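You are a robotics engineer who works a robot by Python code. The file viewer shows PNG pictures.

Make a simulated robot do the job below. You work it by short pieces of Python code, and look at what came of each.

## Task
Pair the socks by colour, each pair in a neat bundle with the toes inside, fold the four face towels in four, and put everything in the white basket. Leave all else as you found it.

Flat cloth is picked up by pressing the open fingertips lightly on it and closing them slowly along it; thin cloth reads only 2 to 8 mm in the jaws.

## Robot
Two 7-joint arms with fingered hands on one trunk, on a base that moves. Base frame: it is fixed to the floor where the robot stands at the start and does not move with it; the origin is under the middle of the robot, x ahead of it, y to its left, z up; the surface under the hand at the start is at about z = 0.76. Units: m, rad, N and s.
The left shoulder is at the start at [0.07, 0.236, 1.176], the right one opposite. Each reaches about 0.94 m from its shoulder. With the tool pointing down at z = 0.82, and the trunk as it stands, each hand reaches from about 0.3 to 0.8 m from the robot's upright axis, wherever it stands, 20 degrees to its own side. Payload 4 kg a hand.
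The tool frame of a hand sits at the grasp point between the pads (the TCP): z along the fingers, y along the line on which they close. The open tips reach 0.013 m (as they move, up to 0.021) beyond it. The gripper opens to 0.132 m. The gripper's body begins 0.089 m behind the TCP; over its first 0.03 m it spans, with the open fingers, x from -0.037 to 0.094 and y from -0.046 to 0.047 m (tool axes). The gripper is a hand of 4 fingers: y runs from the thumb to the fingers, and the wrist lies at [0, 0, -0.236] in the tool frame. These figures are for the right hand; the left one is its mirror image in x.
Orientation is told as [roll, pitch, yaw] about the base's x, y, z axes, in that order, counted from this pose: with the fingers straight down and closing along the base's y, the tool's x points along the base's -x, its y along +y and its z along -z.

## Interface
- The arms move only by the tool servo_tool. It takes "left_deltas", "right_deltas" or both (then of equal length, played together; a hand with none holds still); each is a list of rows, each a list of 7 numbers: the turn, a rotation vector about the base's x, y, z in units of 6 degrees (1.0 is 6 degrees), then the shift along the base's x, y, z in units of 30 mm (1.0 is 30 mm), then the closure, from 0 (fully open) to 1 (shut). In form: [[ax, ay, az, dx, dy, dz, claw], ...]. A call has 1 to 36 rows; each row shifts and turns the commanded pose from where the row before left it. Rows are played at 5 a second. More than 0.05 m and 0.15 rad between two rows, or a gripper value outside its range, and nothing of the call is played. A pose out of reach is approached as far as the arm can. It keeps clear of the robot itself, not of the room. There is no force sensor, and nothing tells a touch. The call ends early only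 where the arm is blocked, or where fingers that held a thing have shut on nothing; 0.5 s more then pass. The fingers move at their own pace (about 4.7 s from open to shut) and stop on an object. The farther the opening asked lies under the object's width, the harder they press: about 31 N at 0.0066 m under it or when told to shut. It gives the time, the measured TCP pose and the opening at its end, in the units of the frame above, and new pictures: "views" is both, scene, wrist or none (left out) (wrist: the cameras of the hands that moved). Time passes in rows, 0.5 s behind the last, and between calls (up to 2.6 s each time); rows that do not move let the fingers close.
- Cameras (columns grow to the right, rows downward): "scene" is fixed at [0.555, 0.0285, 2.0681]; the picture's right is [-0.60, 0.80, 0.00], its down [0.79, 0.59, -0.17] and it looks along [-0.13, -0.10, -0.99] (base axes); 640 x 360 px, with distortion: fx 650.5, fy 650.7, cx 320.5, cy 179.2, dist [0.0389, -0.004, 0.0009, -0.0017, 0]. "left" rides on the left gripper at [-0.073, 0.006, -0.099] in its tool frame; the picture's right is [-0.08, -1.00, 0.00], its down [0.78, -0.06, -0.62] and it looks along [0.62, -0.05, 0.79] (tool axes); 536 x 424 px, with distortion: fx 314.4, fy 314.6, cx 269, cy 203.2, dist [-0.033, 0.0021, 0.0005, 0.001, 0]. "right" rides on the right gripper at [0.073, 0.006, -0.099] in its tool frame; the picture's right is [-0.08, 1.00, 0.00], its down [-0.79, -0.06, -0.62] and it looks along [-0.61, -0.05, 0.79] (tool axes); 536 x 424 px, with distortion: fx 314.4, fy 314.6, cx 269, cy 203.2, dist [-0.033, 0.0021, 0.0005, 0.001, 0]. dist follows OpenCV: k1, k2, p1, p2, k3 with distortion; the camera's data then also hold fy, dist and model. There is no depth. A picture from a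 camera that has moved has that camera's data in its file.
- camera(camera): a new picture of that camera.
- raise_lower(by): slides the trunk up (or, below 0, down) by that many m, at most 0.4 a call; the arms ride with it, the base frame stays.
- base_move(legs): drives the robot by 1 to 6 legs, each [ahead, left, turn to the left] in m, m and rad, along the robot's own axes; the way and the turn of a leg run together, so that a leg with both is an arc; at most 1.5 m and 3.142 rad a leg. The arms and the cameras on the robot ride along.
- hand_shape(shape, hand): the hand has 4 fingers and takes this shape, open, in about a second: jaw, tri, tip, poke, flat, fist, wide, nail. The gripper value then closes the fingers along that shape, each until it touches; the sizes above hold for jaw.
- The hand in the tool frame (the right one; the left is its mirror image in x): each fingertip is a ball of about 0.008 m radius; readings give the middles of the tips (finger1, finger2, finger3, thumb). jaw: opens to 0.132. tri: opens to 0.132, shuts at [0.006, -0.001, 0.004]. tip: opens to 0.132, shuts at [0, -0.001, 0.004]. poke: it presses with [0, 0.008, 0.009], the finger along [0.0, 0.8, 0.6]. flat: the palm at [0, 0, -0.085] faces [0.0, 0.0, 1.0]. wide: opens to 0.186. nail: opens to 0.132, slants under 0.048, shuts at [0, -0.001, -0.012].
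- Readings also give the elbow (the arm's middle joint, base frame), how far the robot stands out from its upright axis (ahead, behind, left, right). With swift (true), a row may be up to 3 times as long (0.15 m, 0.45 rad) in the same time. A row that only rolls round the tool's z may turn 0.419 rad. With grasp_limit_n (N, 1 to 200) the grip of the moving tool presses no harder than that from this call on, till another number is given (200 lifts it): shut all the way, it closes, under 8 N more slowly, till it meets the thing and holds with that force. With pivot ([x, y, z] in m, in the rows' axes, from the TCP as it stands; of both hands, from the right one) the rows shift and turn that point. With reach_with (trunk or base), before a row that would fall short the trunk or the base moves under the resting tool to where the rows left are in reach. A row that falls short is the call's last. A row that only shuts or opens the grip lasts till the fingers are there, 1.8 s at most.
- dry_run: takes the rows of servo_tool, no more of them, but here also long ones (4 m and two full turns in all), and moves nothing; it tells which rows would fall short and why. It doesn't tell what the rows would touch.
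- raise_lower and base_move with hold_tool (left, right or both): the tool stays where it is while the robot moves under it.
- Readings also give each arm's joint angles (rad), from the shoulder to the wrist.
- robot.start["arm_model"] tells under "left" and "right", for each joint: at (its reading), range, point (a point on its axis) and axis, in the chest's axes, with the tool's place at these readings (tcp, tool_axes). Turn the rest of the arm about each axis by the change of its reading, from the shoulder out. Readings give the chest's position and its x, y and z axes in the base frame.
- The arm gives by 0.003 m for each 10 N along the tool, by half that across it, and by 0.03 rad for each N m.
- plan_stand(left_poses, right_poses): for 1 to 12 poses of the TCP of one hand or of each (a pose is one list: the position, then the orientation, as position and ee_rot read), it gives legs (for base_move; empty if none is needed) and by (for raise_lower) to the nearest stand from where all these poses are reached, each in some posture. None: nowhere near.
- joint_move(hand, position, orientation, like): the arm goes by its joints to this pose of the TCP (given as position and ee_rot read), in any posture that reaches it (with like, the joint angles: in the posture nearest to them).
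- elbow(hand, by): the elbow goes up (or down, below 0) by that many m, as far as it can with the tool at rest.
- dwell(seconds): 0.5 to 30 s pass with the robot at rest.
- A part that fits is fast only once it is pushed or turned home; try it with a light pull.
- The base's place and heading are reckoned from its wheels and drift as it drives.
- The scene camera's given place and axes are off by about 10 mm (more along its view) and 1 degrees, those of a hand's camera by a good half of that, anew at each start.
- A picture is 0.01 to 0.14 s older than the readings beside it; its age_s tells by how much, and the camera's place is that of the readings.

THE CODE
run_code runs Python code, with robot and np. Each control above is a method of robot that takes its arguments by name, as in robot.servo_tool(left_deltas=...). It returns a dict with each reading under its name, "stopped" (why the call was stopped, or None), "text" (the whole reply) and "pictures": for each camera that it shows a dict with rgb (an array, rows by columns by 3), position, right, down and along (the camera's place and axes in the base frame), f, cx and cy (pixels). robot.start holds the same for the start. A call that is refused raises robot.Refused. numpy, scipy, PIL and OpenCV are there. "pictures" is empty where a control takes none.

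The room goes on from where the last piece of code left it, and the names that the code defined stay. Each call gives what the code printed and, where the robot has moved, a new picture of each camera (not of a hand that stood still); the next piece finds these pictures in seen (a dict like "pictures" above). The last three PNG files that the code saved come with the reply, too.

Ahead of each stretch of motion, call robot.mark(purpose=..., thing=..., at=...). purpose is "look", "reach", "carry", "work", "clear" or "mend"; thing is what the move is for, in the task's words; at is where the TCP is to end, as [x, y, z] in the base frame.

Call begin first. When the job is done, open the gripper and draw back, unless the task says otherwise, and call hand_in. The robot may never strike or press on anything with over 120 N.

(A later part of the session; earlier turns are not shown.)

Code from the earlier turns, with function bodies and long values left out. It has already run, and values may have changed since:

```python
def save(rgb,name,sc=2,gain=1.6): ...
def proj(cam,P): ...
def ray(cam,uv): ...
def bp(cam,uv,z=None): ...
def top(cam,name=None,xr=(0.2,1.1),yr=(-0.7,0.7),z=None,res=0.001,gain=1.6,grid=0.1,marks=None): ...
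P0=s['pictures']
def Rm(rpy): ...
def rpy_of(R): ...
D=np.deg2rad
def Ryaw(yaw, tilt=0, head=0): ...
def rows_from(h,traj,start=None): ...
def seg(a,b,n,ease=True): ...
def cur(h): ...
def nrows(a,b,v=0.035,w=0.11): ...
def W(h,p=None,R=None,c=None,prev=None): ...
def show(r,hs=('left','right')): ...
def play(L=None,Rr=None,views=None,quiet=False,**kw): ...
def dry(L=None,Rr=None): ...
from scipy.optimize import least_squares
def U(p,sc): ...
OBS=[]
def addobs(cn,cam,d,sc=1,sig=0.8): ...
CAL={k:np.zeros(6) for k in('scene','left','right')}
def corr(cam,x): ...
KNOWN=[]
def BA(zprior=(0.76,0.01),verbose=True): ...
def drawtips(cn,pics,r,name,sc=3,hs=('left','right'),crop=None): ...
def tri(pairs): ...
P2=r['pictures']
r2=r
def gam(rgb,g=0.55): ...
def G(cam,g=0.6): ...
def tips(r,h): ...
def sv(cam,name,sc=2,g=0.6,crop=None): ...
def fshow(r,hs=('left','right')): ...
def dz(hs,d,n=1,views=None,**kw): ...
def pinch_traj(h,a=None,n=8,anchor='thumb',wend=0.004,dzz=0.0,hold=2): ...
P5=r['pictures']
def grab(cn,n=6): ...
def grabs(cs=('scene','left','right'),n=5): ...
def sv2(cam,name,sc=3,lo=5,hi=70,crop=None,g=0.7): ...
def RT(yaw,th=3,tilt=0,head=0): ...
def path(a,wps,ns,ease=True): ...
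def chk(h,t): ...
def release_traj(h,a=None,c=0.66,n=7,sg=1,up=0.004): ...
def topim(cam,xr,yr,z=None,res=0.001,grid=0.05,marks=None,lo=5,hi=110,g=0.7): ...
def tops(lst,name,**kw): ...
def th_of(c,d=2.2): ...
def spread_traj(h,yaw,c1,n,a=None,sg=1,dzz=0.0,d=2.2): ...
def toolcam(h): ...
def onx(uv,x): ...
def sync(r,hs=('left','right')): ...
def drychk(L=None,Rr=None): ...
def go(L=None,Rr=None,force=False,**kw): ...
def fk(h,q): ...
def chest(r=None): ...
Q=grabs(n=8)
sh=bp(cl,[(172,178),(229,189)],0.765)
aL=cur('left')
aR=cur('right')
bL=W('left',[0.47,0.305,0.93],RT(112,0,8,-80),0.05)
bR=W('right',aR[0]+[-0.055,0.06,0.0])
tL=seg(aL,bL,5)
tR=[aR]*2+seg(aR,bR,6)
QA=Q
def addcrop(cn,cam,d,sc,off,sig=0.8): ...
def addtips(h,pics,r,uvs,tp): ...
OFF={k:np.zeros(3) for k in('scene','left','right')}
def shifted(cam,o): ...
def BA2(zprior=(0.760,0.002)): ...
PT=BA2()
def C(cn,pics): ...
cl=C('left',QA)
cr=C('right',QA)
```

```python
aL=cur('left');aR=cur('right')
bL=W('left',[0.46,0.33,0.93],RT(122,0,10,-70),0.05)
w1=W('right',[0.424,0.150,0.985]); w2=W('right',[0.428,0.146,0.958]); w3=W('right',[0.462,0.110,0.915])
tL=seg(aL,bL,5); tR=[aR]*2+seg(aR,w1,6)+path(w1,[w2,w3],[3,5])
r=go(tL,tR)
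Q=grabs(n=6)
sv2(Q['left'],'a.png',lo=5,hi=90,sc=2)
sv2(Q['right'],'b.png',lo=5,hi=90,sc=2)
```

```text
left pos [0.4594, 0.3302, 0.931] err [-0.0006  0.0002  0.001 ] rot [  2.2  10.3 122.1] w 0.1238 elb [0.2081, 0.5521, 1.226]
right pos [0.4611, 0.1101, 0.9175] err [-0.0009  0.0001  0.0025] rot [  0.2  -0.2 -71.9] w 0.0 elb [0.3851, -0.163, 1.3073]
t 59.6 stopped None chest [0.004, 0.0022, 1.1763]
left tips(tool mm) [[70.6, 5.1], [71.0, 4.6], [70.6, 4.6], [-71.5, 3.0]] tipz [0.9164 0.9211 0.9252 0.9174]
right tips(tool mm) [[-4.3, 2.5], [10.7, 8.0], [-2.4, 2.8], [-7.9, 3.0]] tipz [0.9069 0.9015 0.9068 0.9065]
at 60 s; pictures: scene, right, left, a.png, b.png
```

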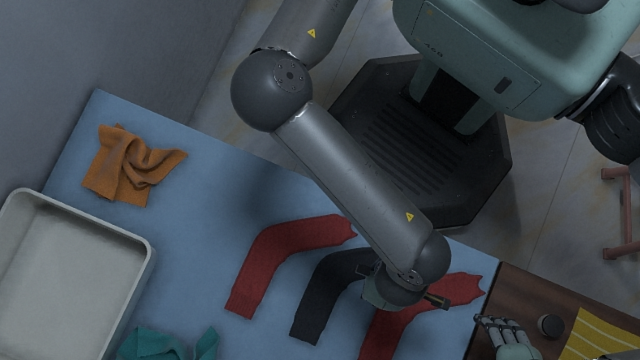

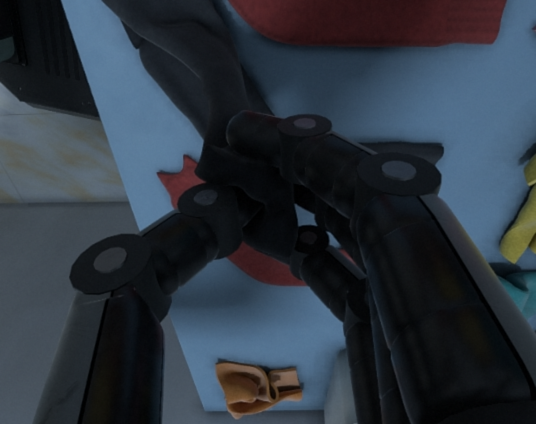

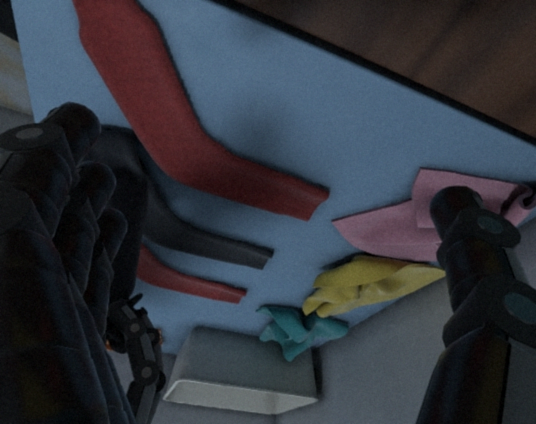

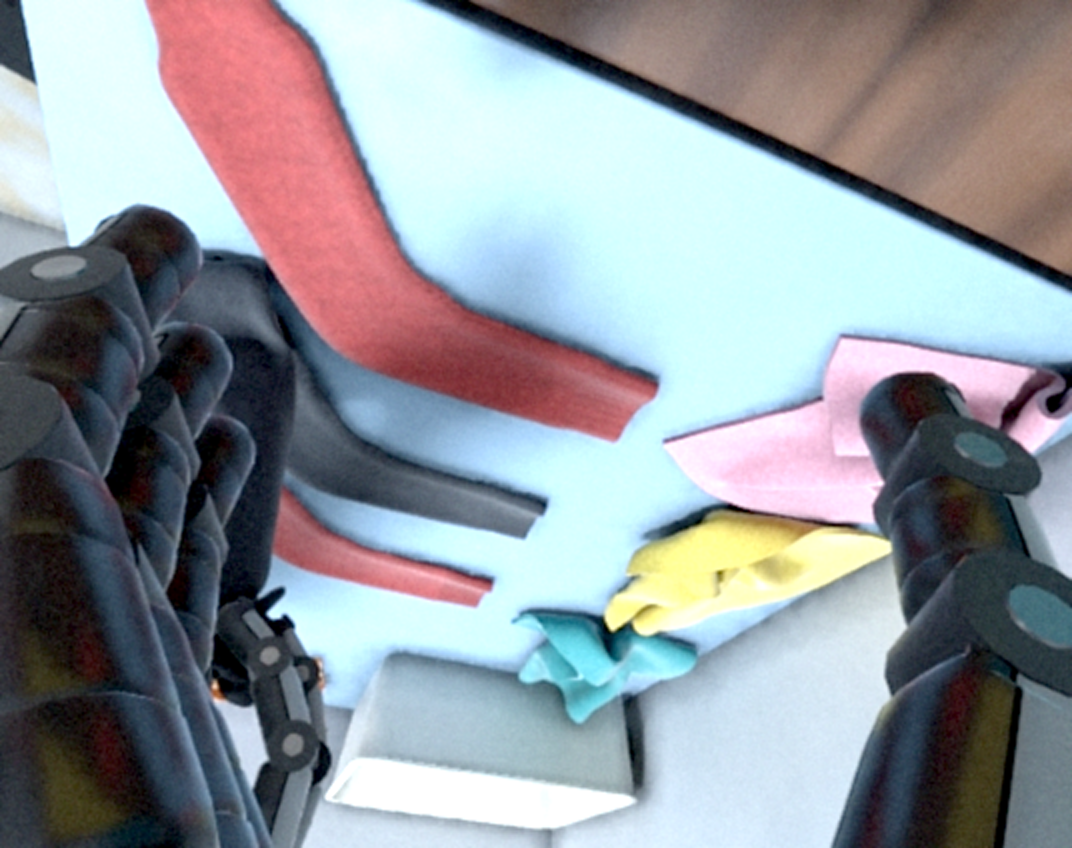

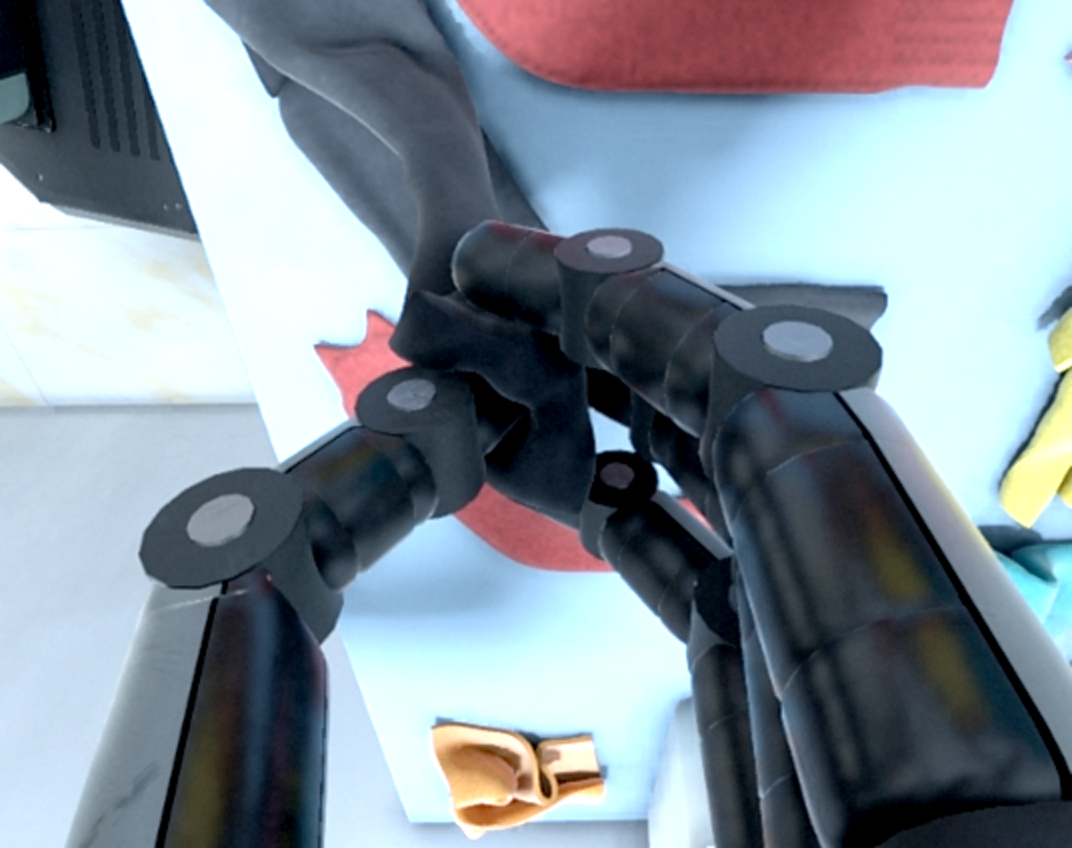

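```python
Q=grabs(n=10)
tops((('scene',Q),('right',Q),('left',Q)),'c.png',xr=(0.28,0.68),yr=(-0.04,0.26),res=0.0006,z=0.765)
sv2(Q['left'],'a.png',lo=5,hi=50,sc=5,crop=(60,100,240,400))
```

```text
at 60 s; pictures: c.png, a.png
```

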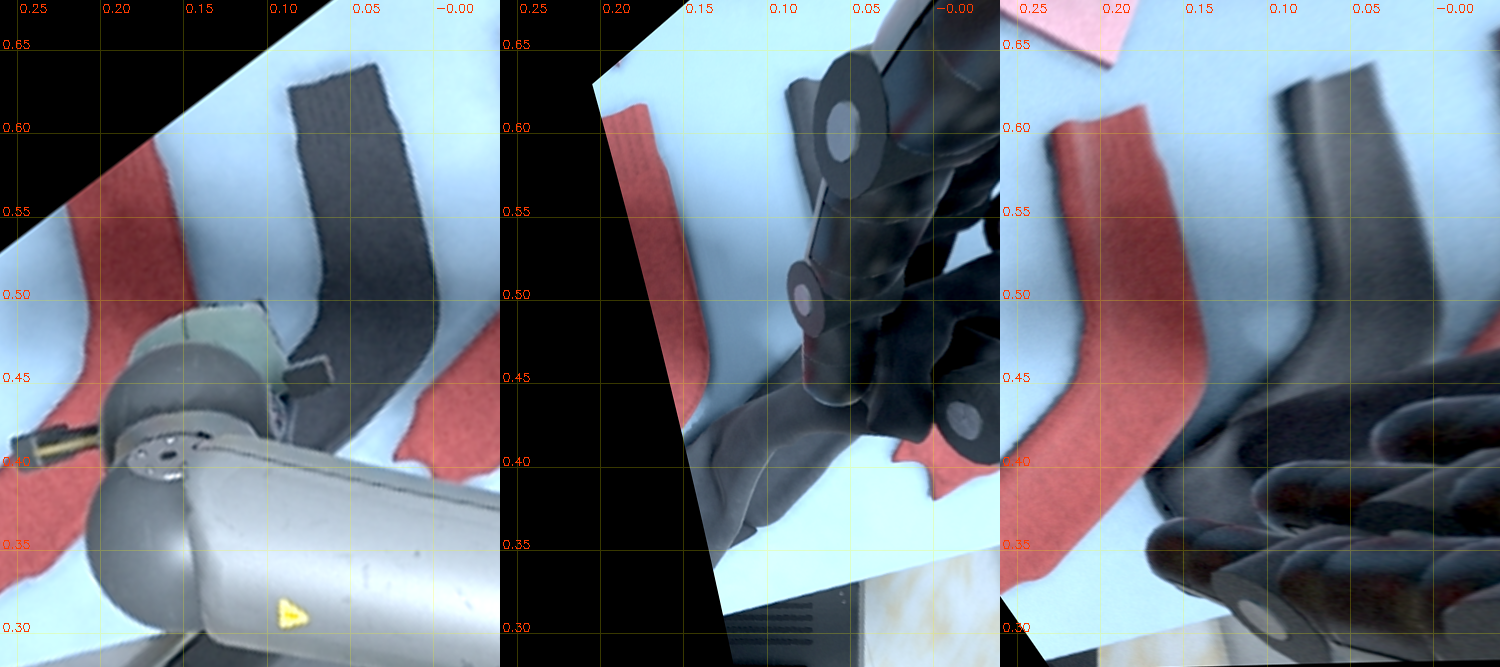

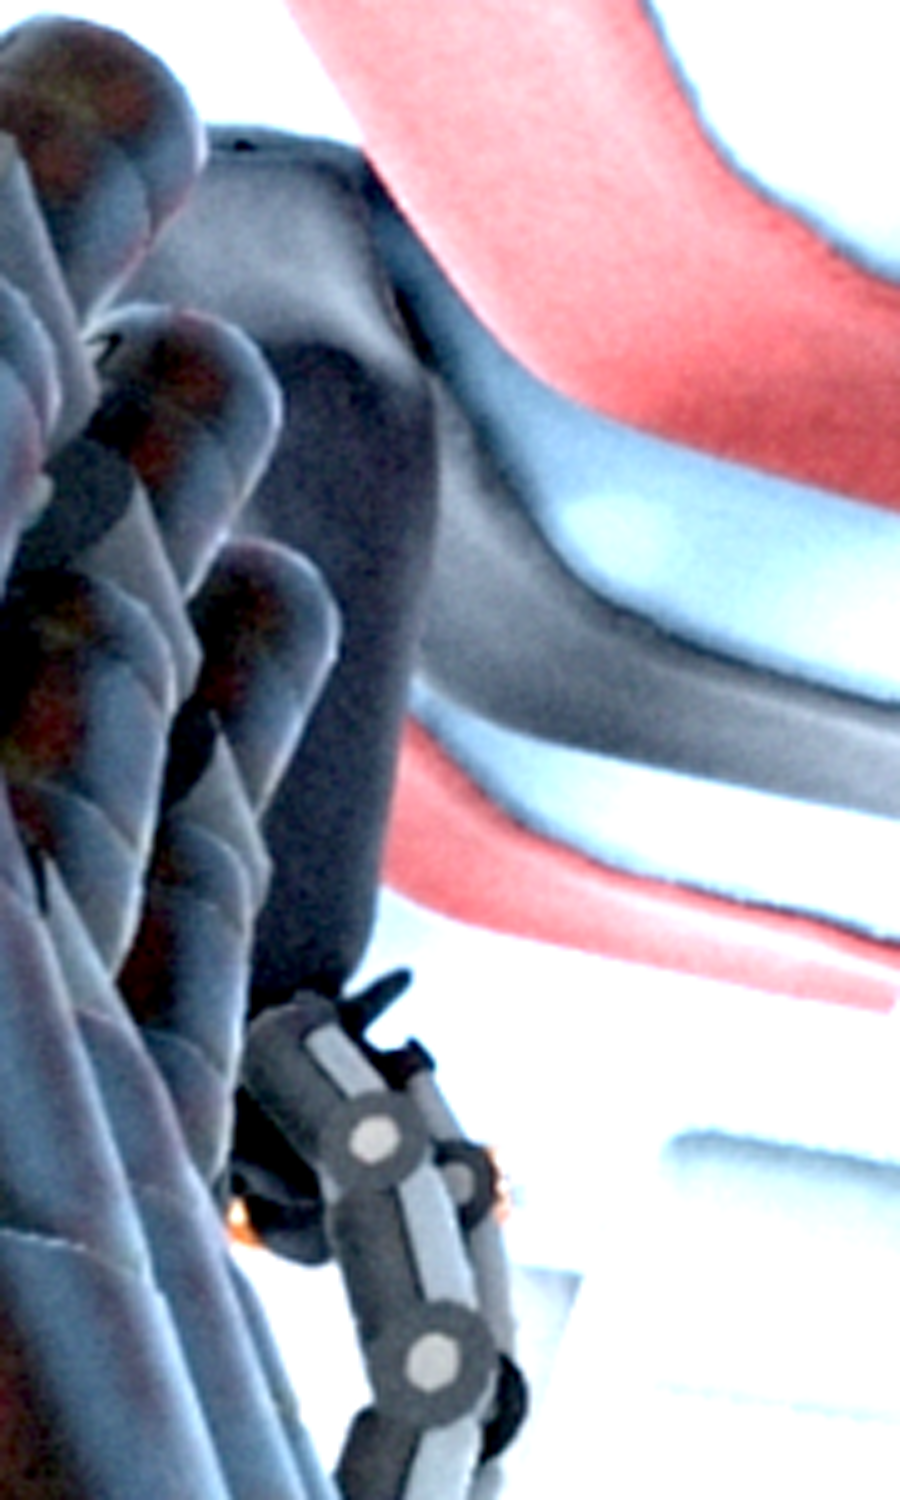

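```python
aL=cur('left');aR=cur('right')
w=W('right',[0.520,0.045,0.865],RT(-76,0))
bL=W('left',[0.39,0.25,0.88],RT(140,0,0,-50),0.3)
tR=seg(aR,w,7); tL=[aL]*2+seg(aL,bL,6)
r=go(tL,tR)
Q=grabs(n=8)
sv2(Q['left'],'a.png',lo=5,hi=70,sc=3,crop=(60,20,400,380))
tops((('scene',Q),('right',Q),('left',Q)),'c.png',xr=(0.28,0.68),yr=(-0.04,0.26),res=0.0006,z=0.765)
```

```text
left pos [0.3889, 0.2497, 0.881] err [-0.0011 -0.0003  0.001 ] rot [-1.000e-01  0.000e+00  1.401e+02] w 0.0972 elb [0.2781, 0.5028, 1.261]
right pos [0.5191, 0.0446, 0.8674] err [-0.0009 -0.0004  0.0024] rot [  0.1   0.  -75.8] w 0.0 elb [0.4031, -0.2061, 1.276]
t 62.0 stopped None chest [0.0042, 0.0014, 1.1764]
left tips(tool mm) [[55.0, 4.7], [54.8, 5.0], [55.5, 5.0], [-59.1, 4.2]] tipz [0.8682 0.8679 0.8679 0.8689]
right tips(tool mm) [[-4.3, 2.5], [10.7, 8.0], [-2.4, 2.8], [-7.9, 3.0]] tipz [0.8569 0.8514 0.8566 0.8564]
at 62 s; pictures: scene, right, left, a.png, c.png
```

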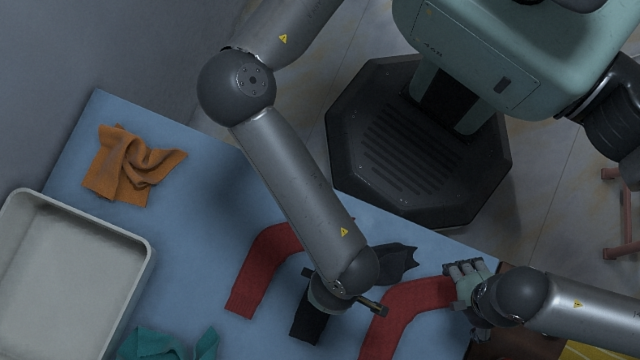

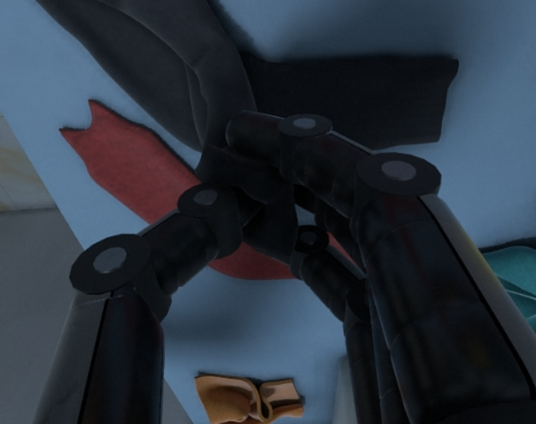

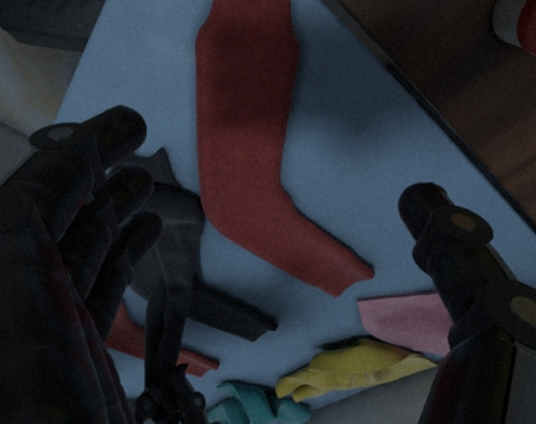

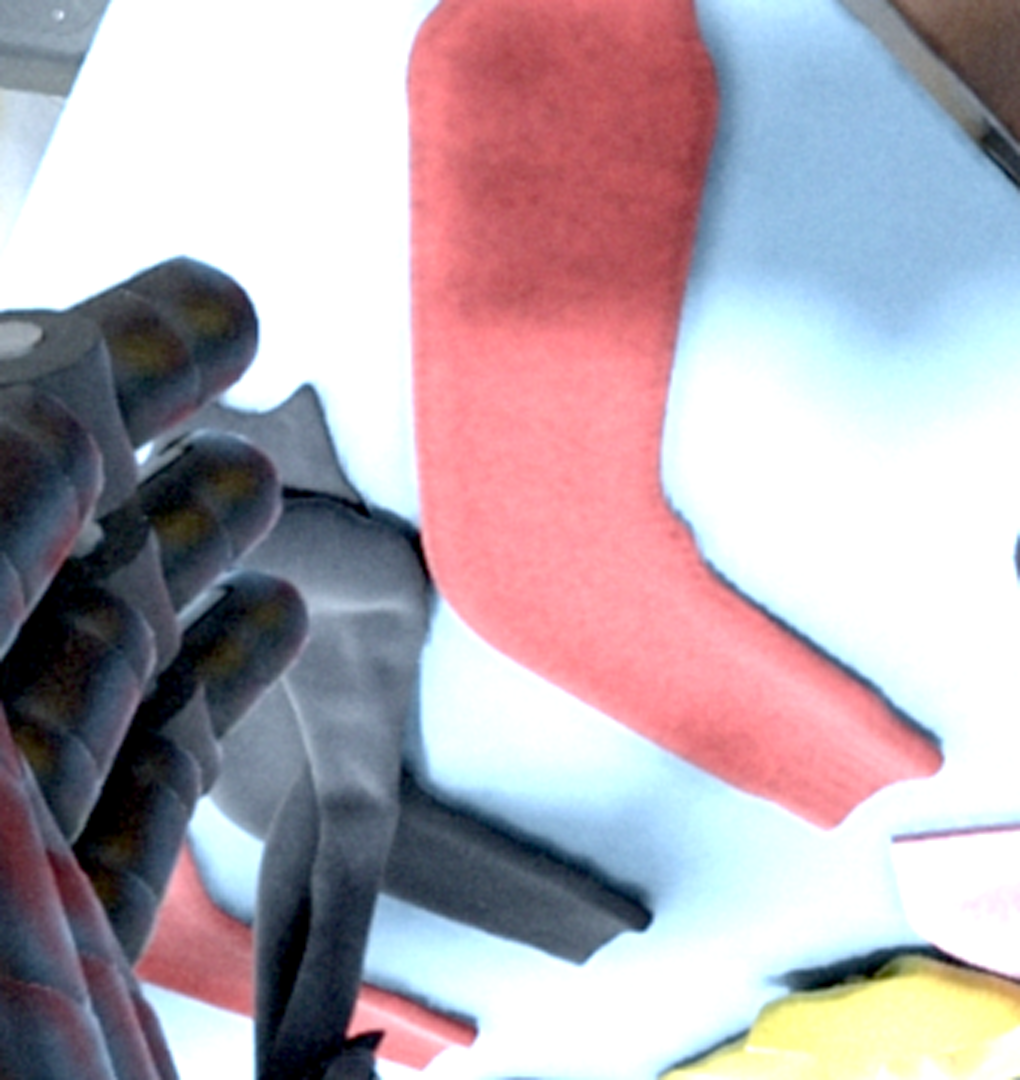

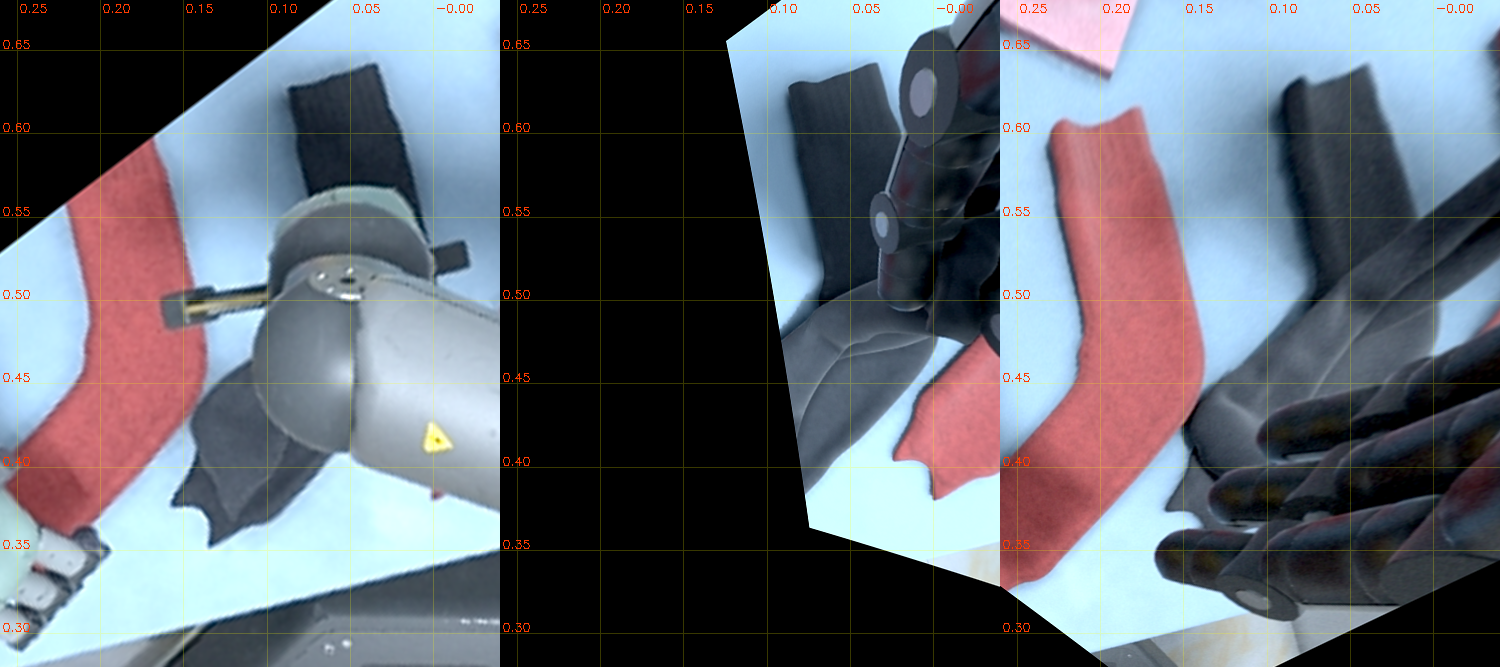

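```python
aL=cur('left');aR=cur('right')
w1=W('right',[0.535,0.025,0.825],RT(-81,8)); w2=W('right',[0.548,0.040,0.797],RT(-81,15)); w3=W('right',[0.533,0.045,0.780],RT(-81,12))
tR=path(aR,[w1,w2,w3],[3,3,3])
bL=W('left',[0.36,0.19,0.86],RT(140,0),0.2)
r=go(seg(aL,bL,6),tR)
Q=grabs(n=8)
sv2(Q['left'],'a.png',lo=5,hi=70,sc=3,crop=(60,20,400,424))
sv2(Q['right'],'b.png',lo=5,hi=70,sc=2)
tops((('scene',Q),('right',Q),('left',Q)),'c.png',xr=(0.28,0.68),yr=(-0.04,0.26),res=0.0006,z=0.765)
```

```text
left pos [0.3597, 0.1899, 0.8614] err [-0.0003 -0.0001  0.0014] rot [1.0e-01 0.0e+00 1.4e+02] w 0.1047 elb [0.3251, 0.4559, 1.2639]
right pos [0.5321, 0.0455, 0.7827] err [-0.0009  0.0005  0.0027] rot [ 12.2  -0.1 -81.2] w 0.0 elb [0.4181, -0.2242, 1.193]
t 64.1 stopped None chest [0.0041, 0.0013, 1.1756]
left tips(tool mm) [[60.0, 6.1], [60.3, 5.5], [59.7, 6.2], [-61.2, 4.0]] tipz [0.8474 0.848  0.8473 0.8493]
right tips(tool mm) [[-4.3, 2.5], [10.7, 8.0], [-2.4, 2.8], [-7.9, 3.0]] tipz [0.7713 0.7691 0.7715 0.7701]
at 64 s; pictures: scene, right, left, a.png, b.png, c.png
```

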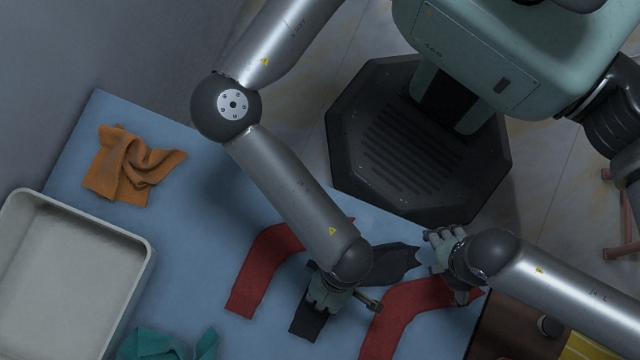

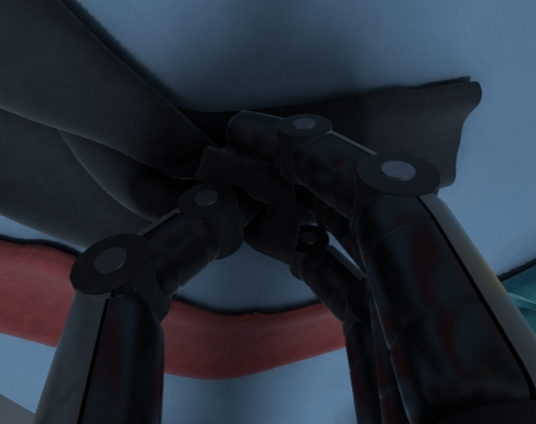

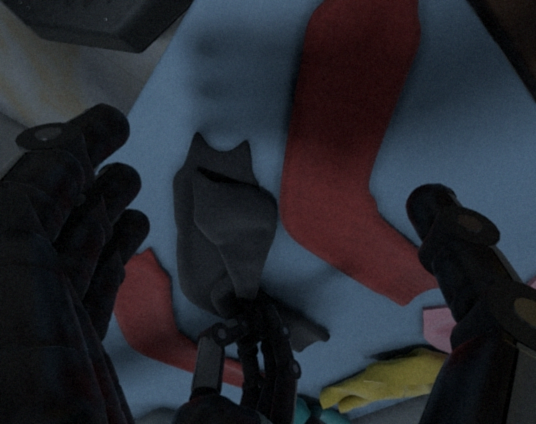

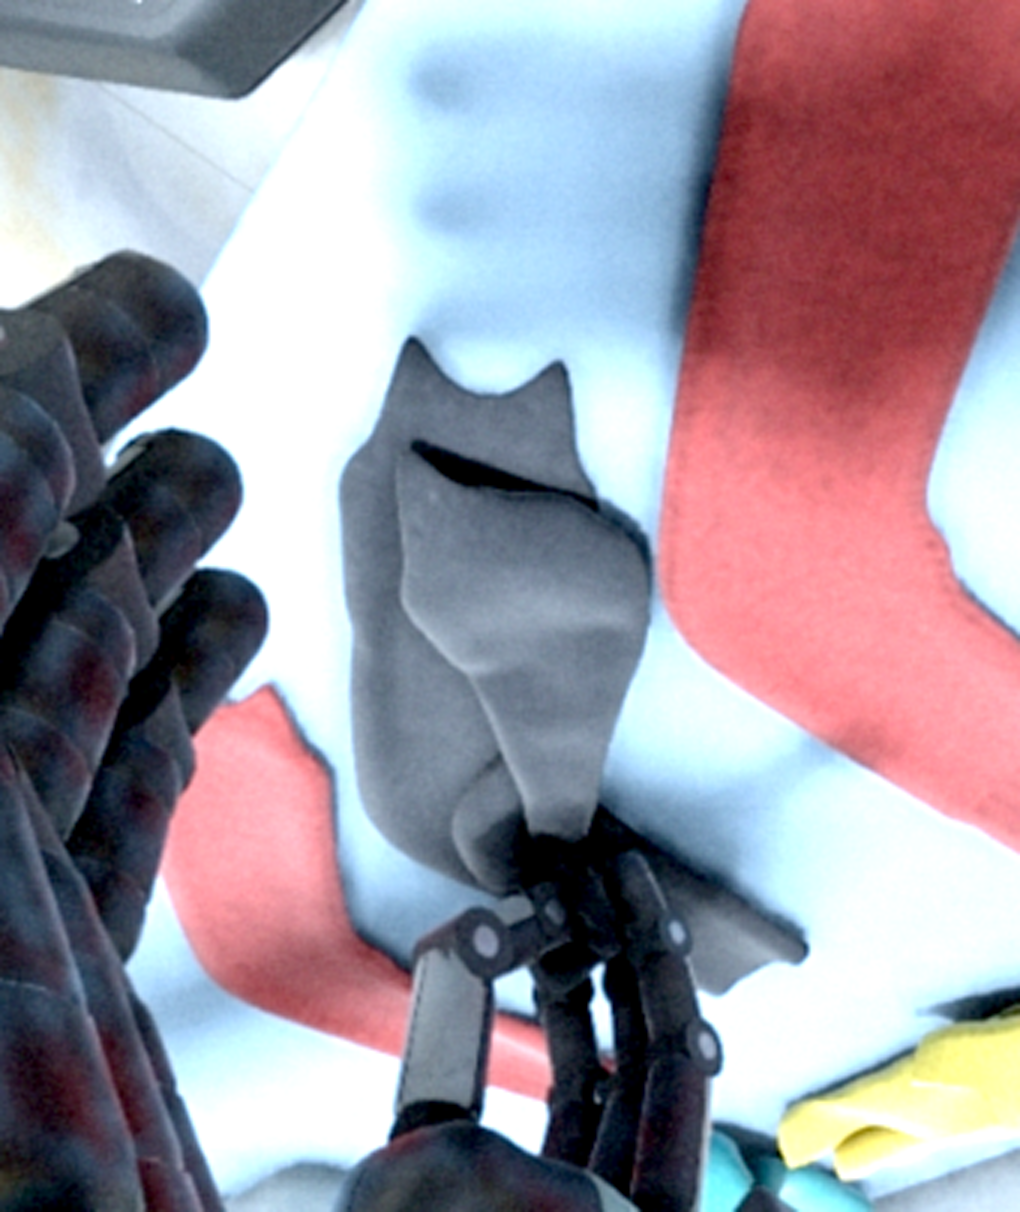

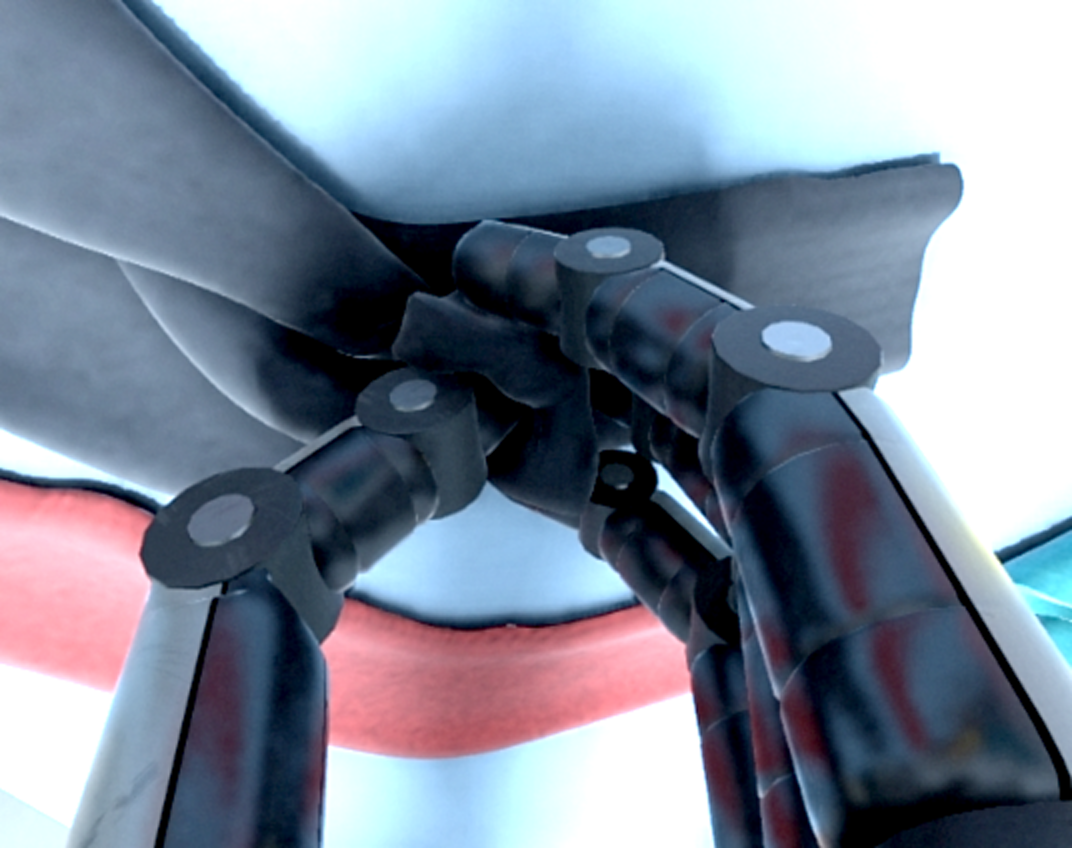

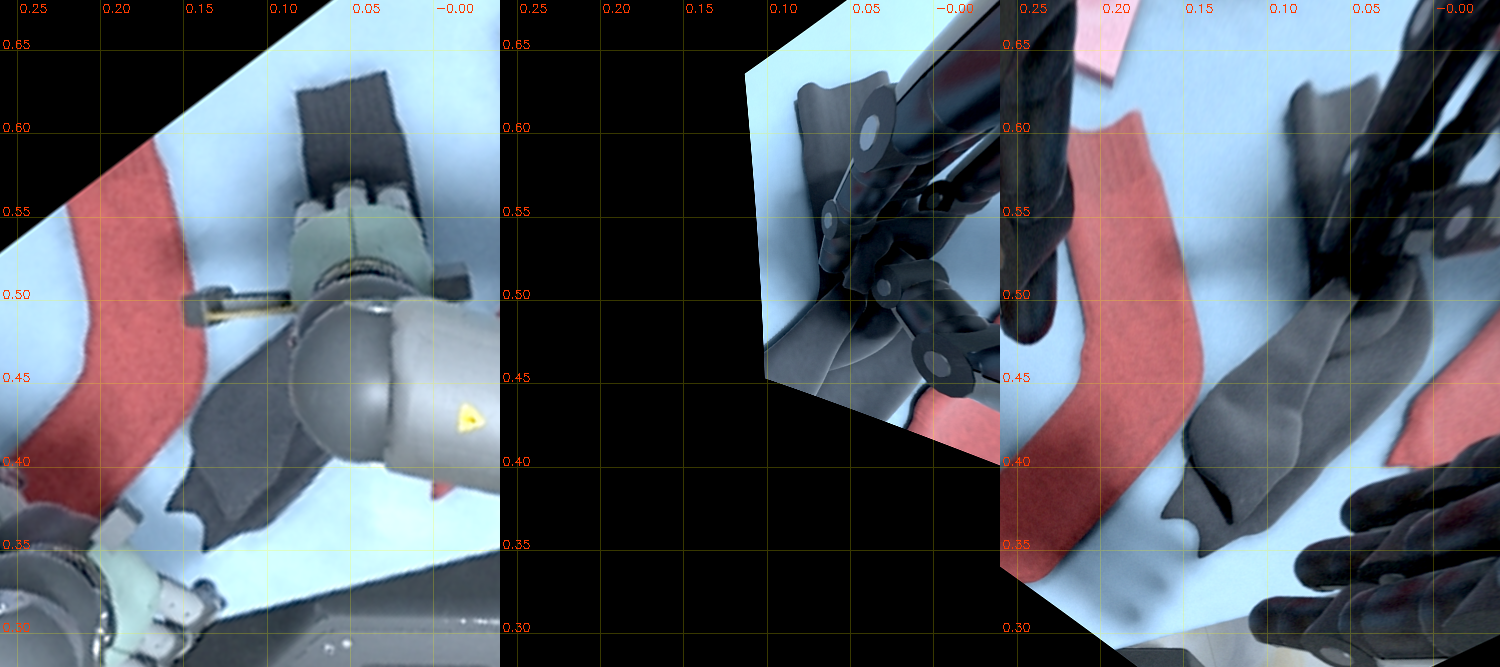

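```python
def T(h,P):  # true -> commanded
    return np.array(P,float)-OFF[h]+np.array([0.0007,-0.0003,0])
aL=cur('left');aR=cur('right')
bR=W('right',[0.537,0.045,0.781],RT(-81,0))
w1=W('left',T('left',[0.412,0.120,0.82]),RT(146,1),0.42); w2=W('left',T('left',[0.416,0.115,0.780]),prev=w1)
robot.mark(purpose='mend',thing='black sock',at=w2[0].tolist())
r=go(path(aL,[w1,w2],[5,4]),seg(aR,bR,3))
Q=grabs(n=8)
sv2(Q['left'],'a.png',lo=5,hi=70,sc=3,crop=(60,20,460,424))
```

```text
left pos [0.4139, 0.1119, 0.7809] err [-0.0001 -0.0002  0.0011] rot [7.000e-01 1.000e-01 1.459e+02] w 0.0772 elb [0.389, 0.3709, 1.2128]
right pos [0.5362, 0.0451, 0.7839] err [-0.0008  0.0001  0.0029] rot [  0.2   0.  -81.3] w 0.0 elb [0.4171, -0.2021, 1.187]
t 66.4 stopped None chest [0.0044, 0.0009, 1.1756]
left tips(tool mm) [[46.2, 4.5], [45.8, 6.0], [45.7, 4.7], [-48.2, 4.3]] tipz [0.7689 0.7674 0.7688 0.768 ]
right tips(tool mm) [[-4.3, 2.5], [10.7, 8.0], [-2.4, 2.8], [-7.9, 3.0]] tipz [0.7734 0.7679 0.7731 0.7729]
at 66 s; pictures: scene, right, left, a.png
```

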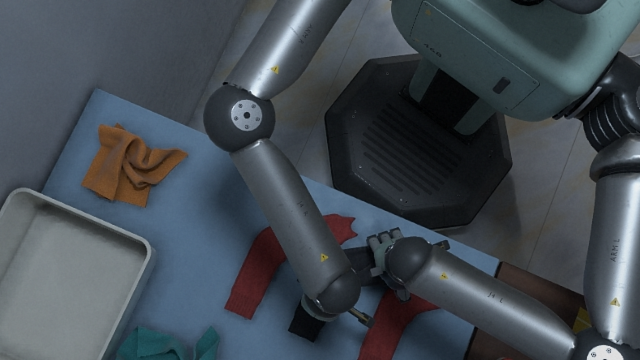

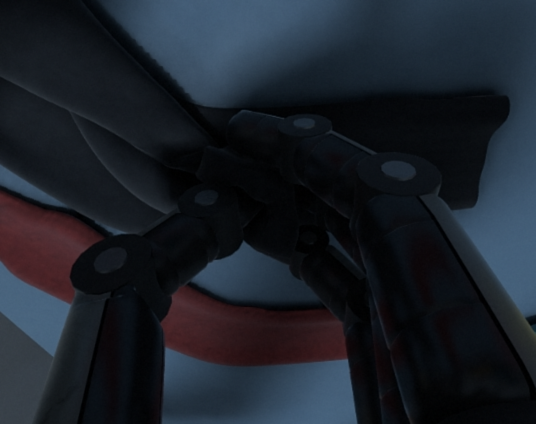

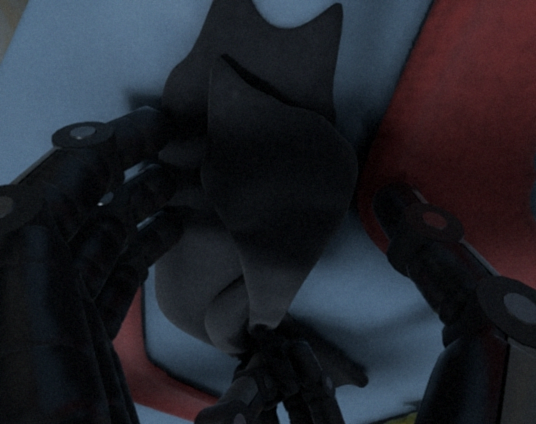

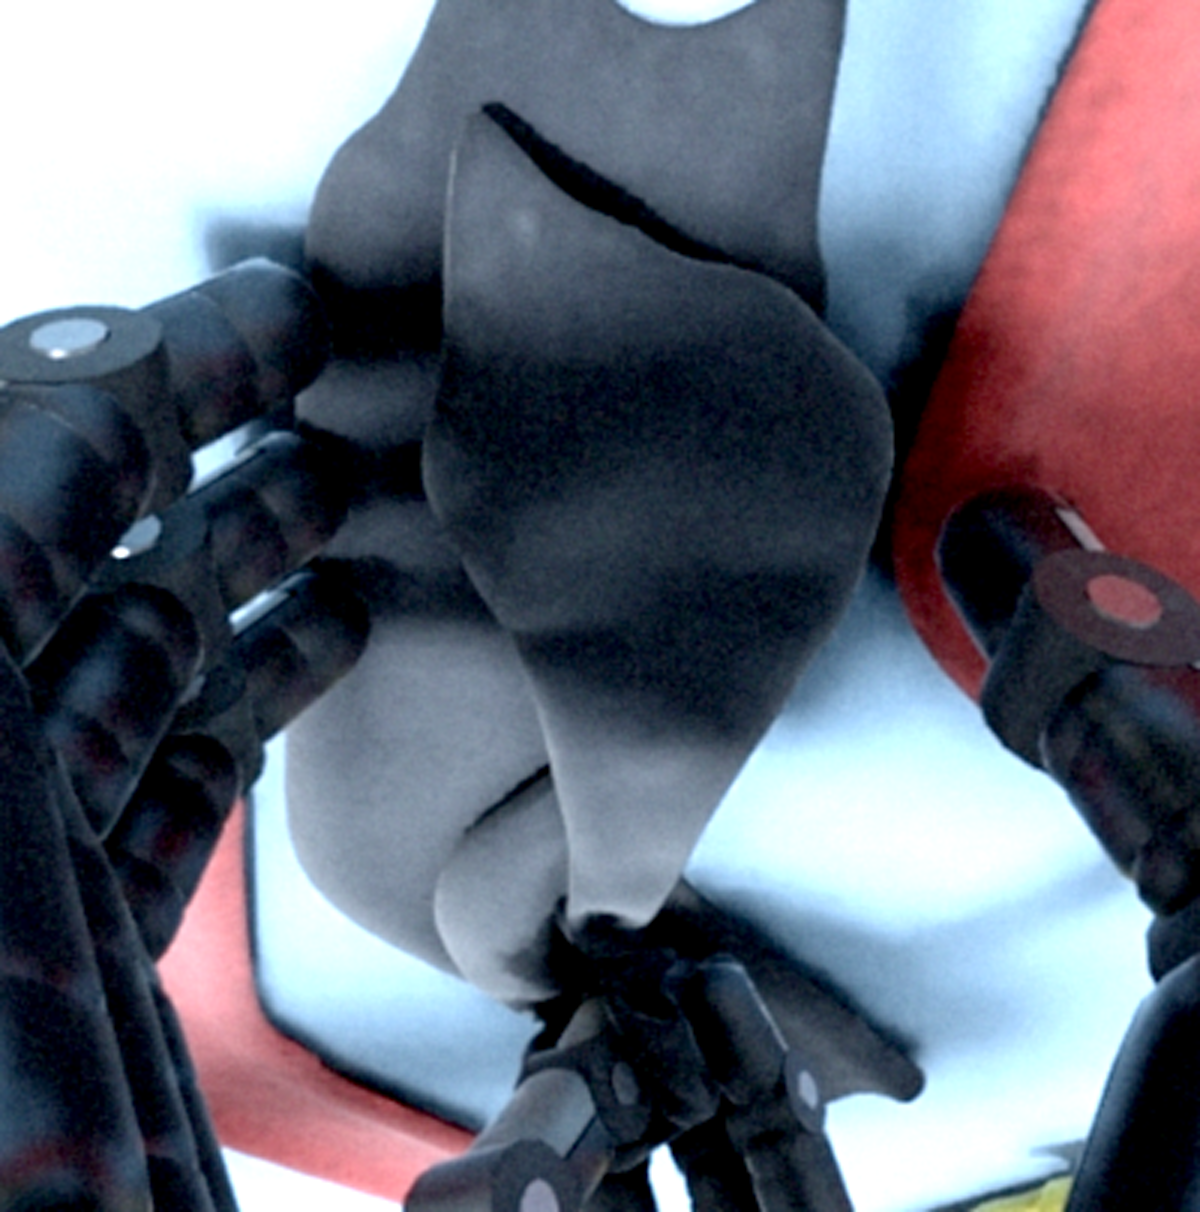

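```python
a=cur('left')
t=[]
for i in range(1,13):
    c=a[2]+(1-a[2])*i/12
    t.append((a[0]+np.array([0,0,-0.001*i/12]),RT(146,min(th_of(c),4)),c))
t+=[t[-1]]*2
e=t[-1]
t+=seg(e,W('left',e[0]+[0.006,-0.008,0.04],prev=e),4)
r=go(L=t,grasp_limit_n=10)
Q=grabs(n=8)
sv2(Q['left'],'a.png',lo=5,hi=70,sc=3,crop=(60,0,460,424))
sv2(Q['right'],'b.png',lo=5,hi=70,sc=2)
```

```text
left pos [0.4197, 0.1042, 0.8202] err [-0.0003  0.0001  0.0014] rot [  3.7   0.2 145.9] w 0.0 elb [0.381, 0.3811, 1.235]
t 71.1 stopped None chest [0.0045, 0.0009, 1.1751]
left tips(tool mm) [[2.7, 4.3], [12.0, 6.2], [5.0, 4.5], [-7.5, 1.9]] tipz [0.808  0.8068 0.8081 0.8098]
at 71 s; pictures: scene, left, a.png, b.png
```

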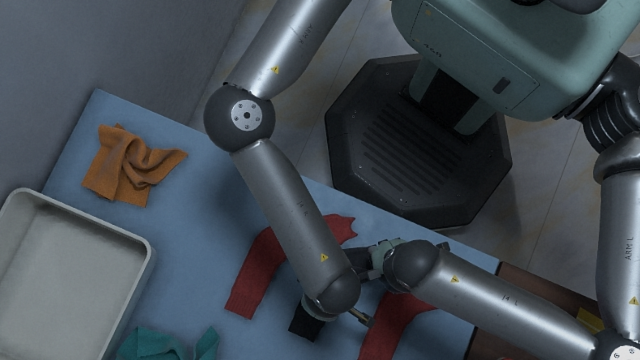

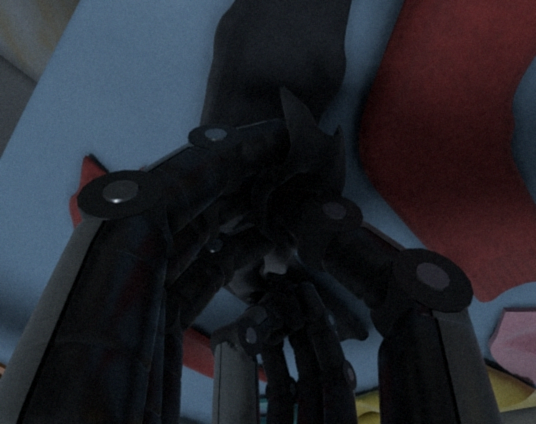

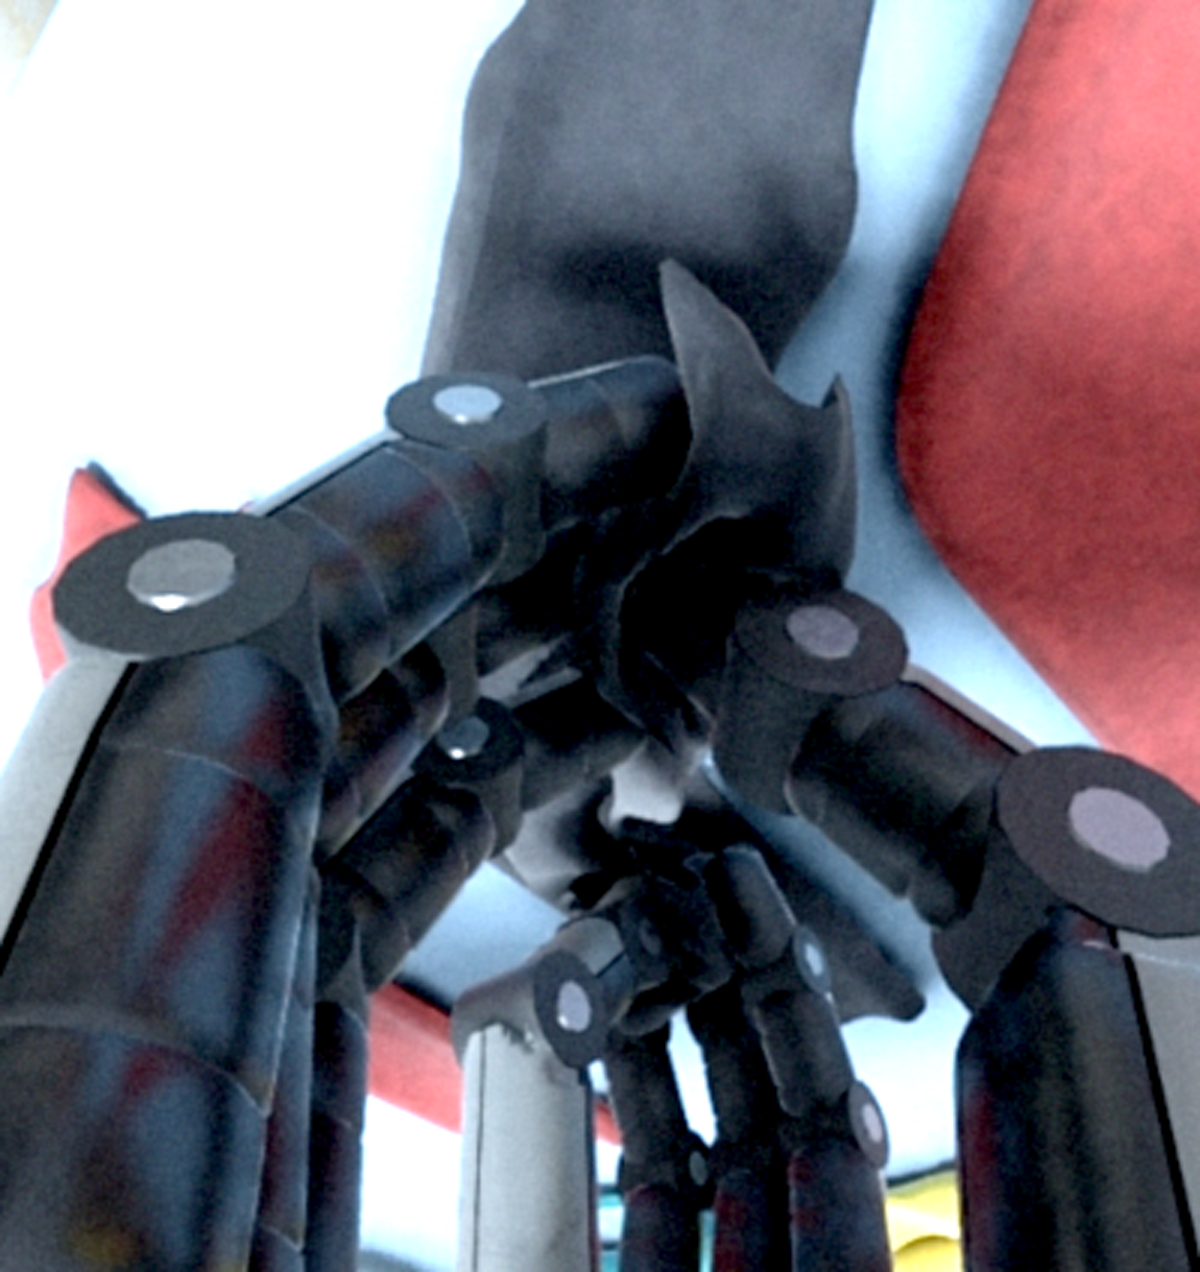

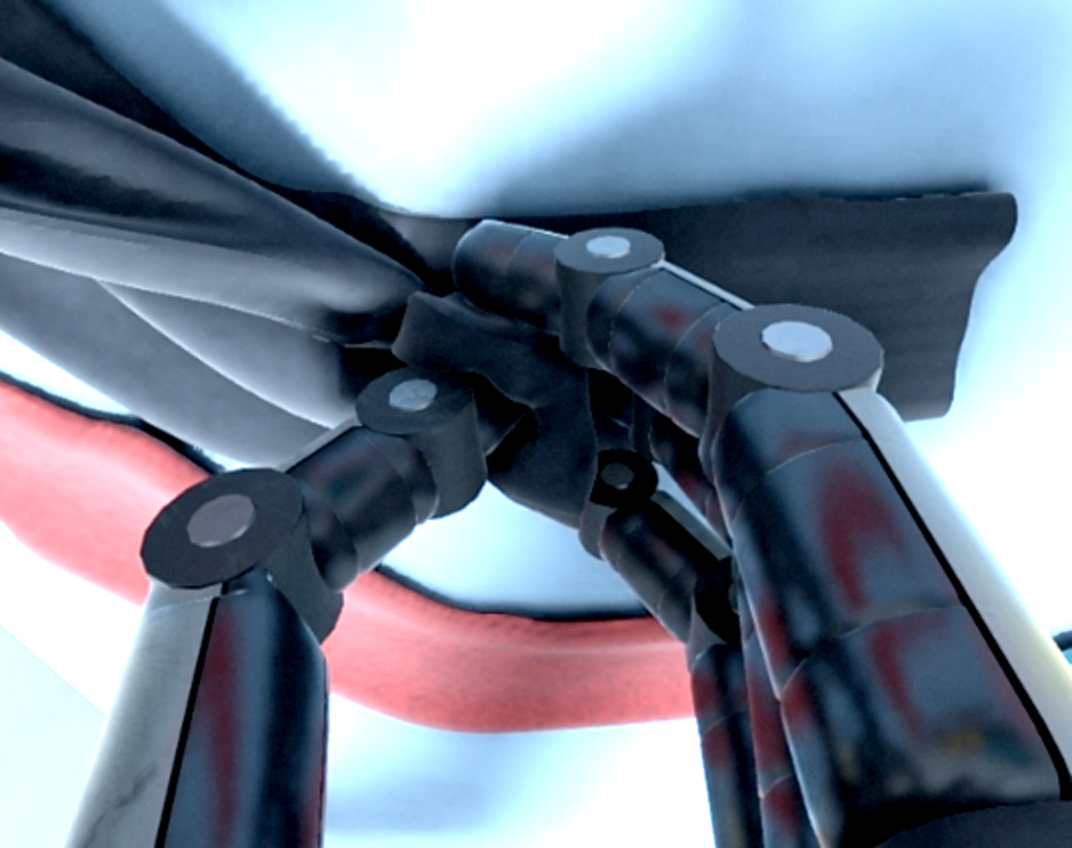

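```python
aL=cur('left');aR=cur('right')
bR=W('right',[0.548,0.050,0.835],RT(-92,0)); bL=W('left',[0.400,0.112,0.835],RT(146,3))
r=go(seg(aL,bL,5),seg(aR,bR,5))
Q=grabs(n=8)
sv2(Q['left'],'a.png',lo=5,hi=70,sc=2)
sv2(Q['right'],'b.png',lo=5,hi=70,sc=2)
sv2(Q['scene'],'c.png',lo=5,hi=90,sc=6,crop=(270,220,450,360))
```

```text
left pos [0.3991, 0.1117, 0.8365] err [-0.0009 -0.0003  0.0015] rot [2.700e+00 1.000e-01 1.459e+02] w 0.0 elb [0.3751, 0.3891, 1.2458]
right pos [0.5476, 0.0503, 0.8381] err [-0.0004  0.0003  0.0031] rot [  0.1   0.  -92. ] w 0.0 elb [0.4151, -0.1982, 1.2152]
t 72.6 stopped None chest [0.0044, 0.0011, 1.1759]
left tips(tool mm) [[1.6, 2.2], [12.0, 6.2], [3.0, 2.8], [-7.2, 3.1]] tipz [0.8263 0.8229 0.8259 0.8251]
right tips(tool mm) [[-4.3, 2.5], [10.7, 8.0], [-2.4, 2.8], [-7.9, 3.0]] tipz [0.8276 0.8221 0.8273 0.8271]
at 73 s; pictures: scene, right, left, a.png, b.png, c.png
```

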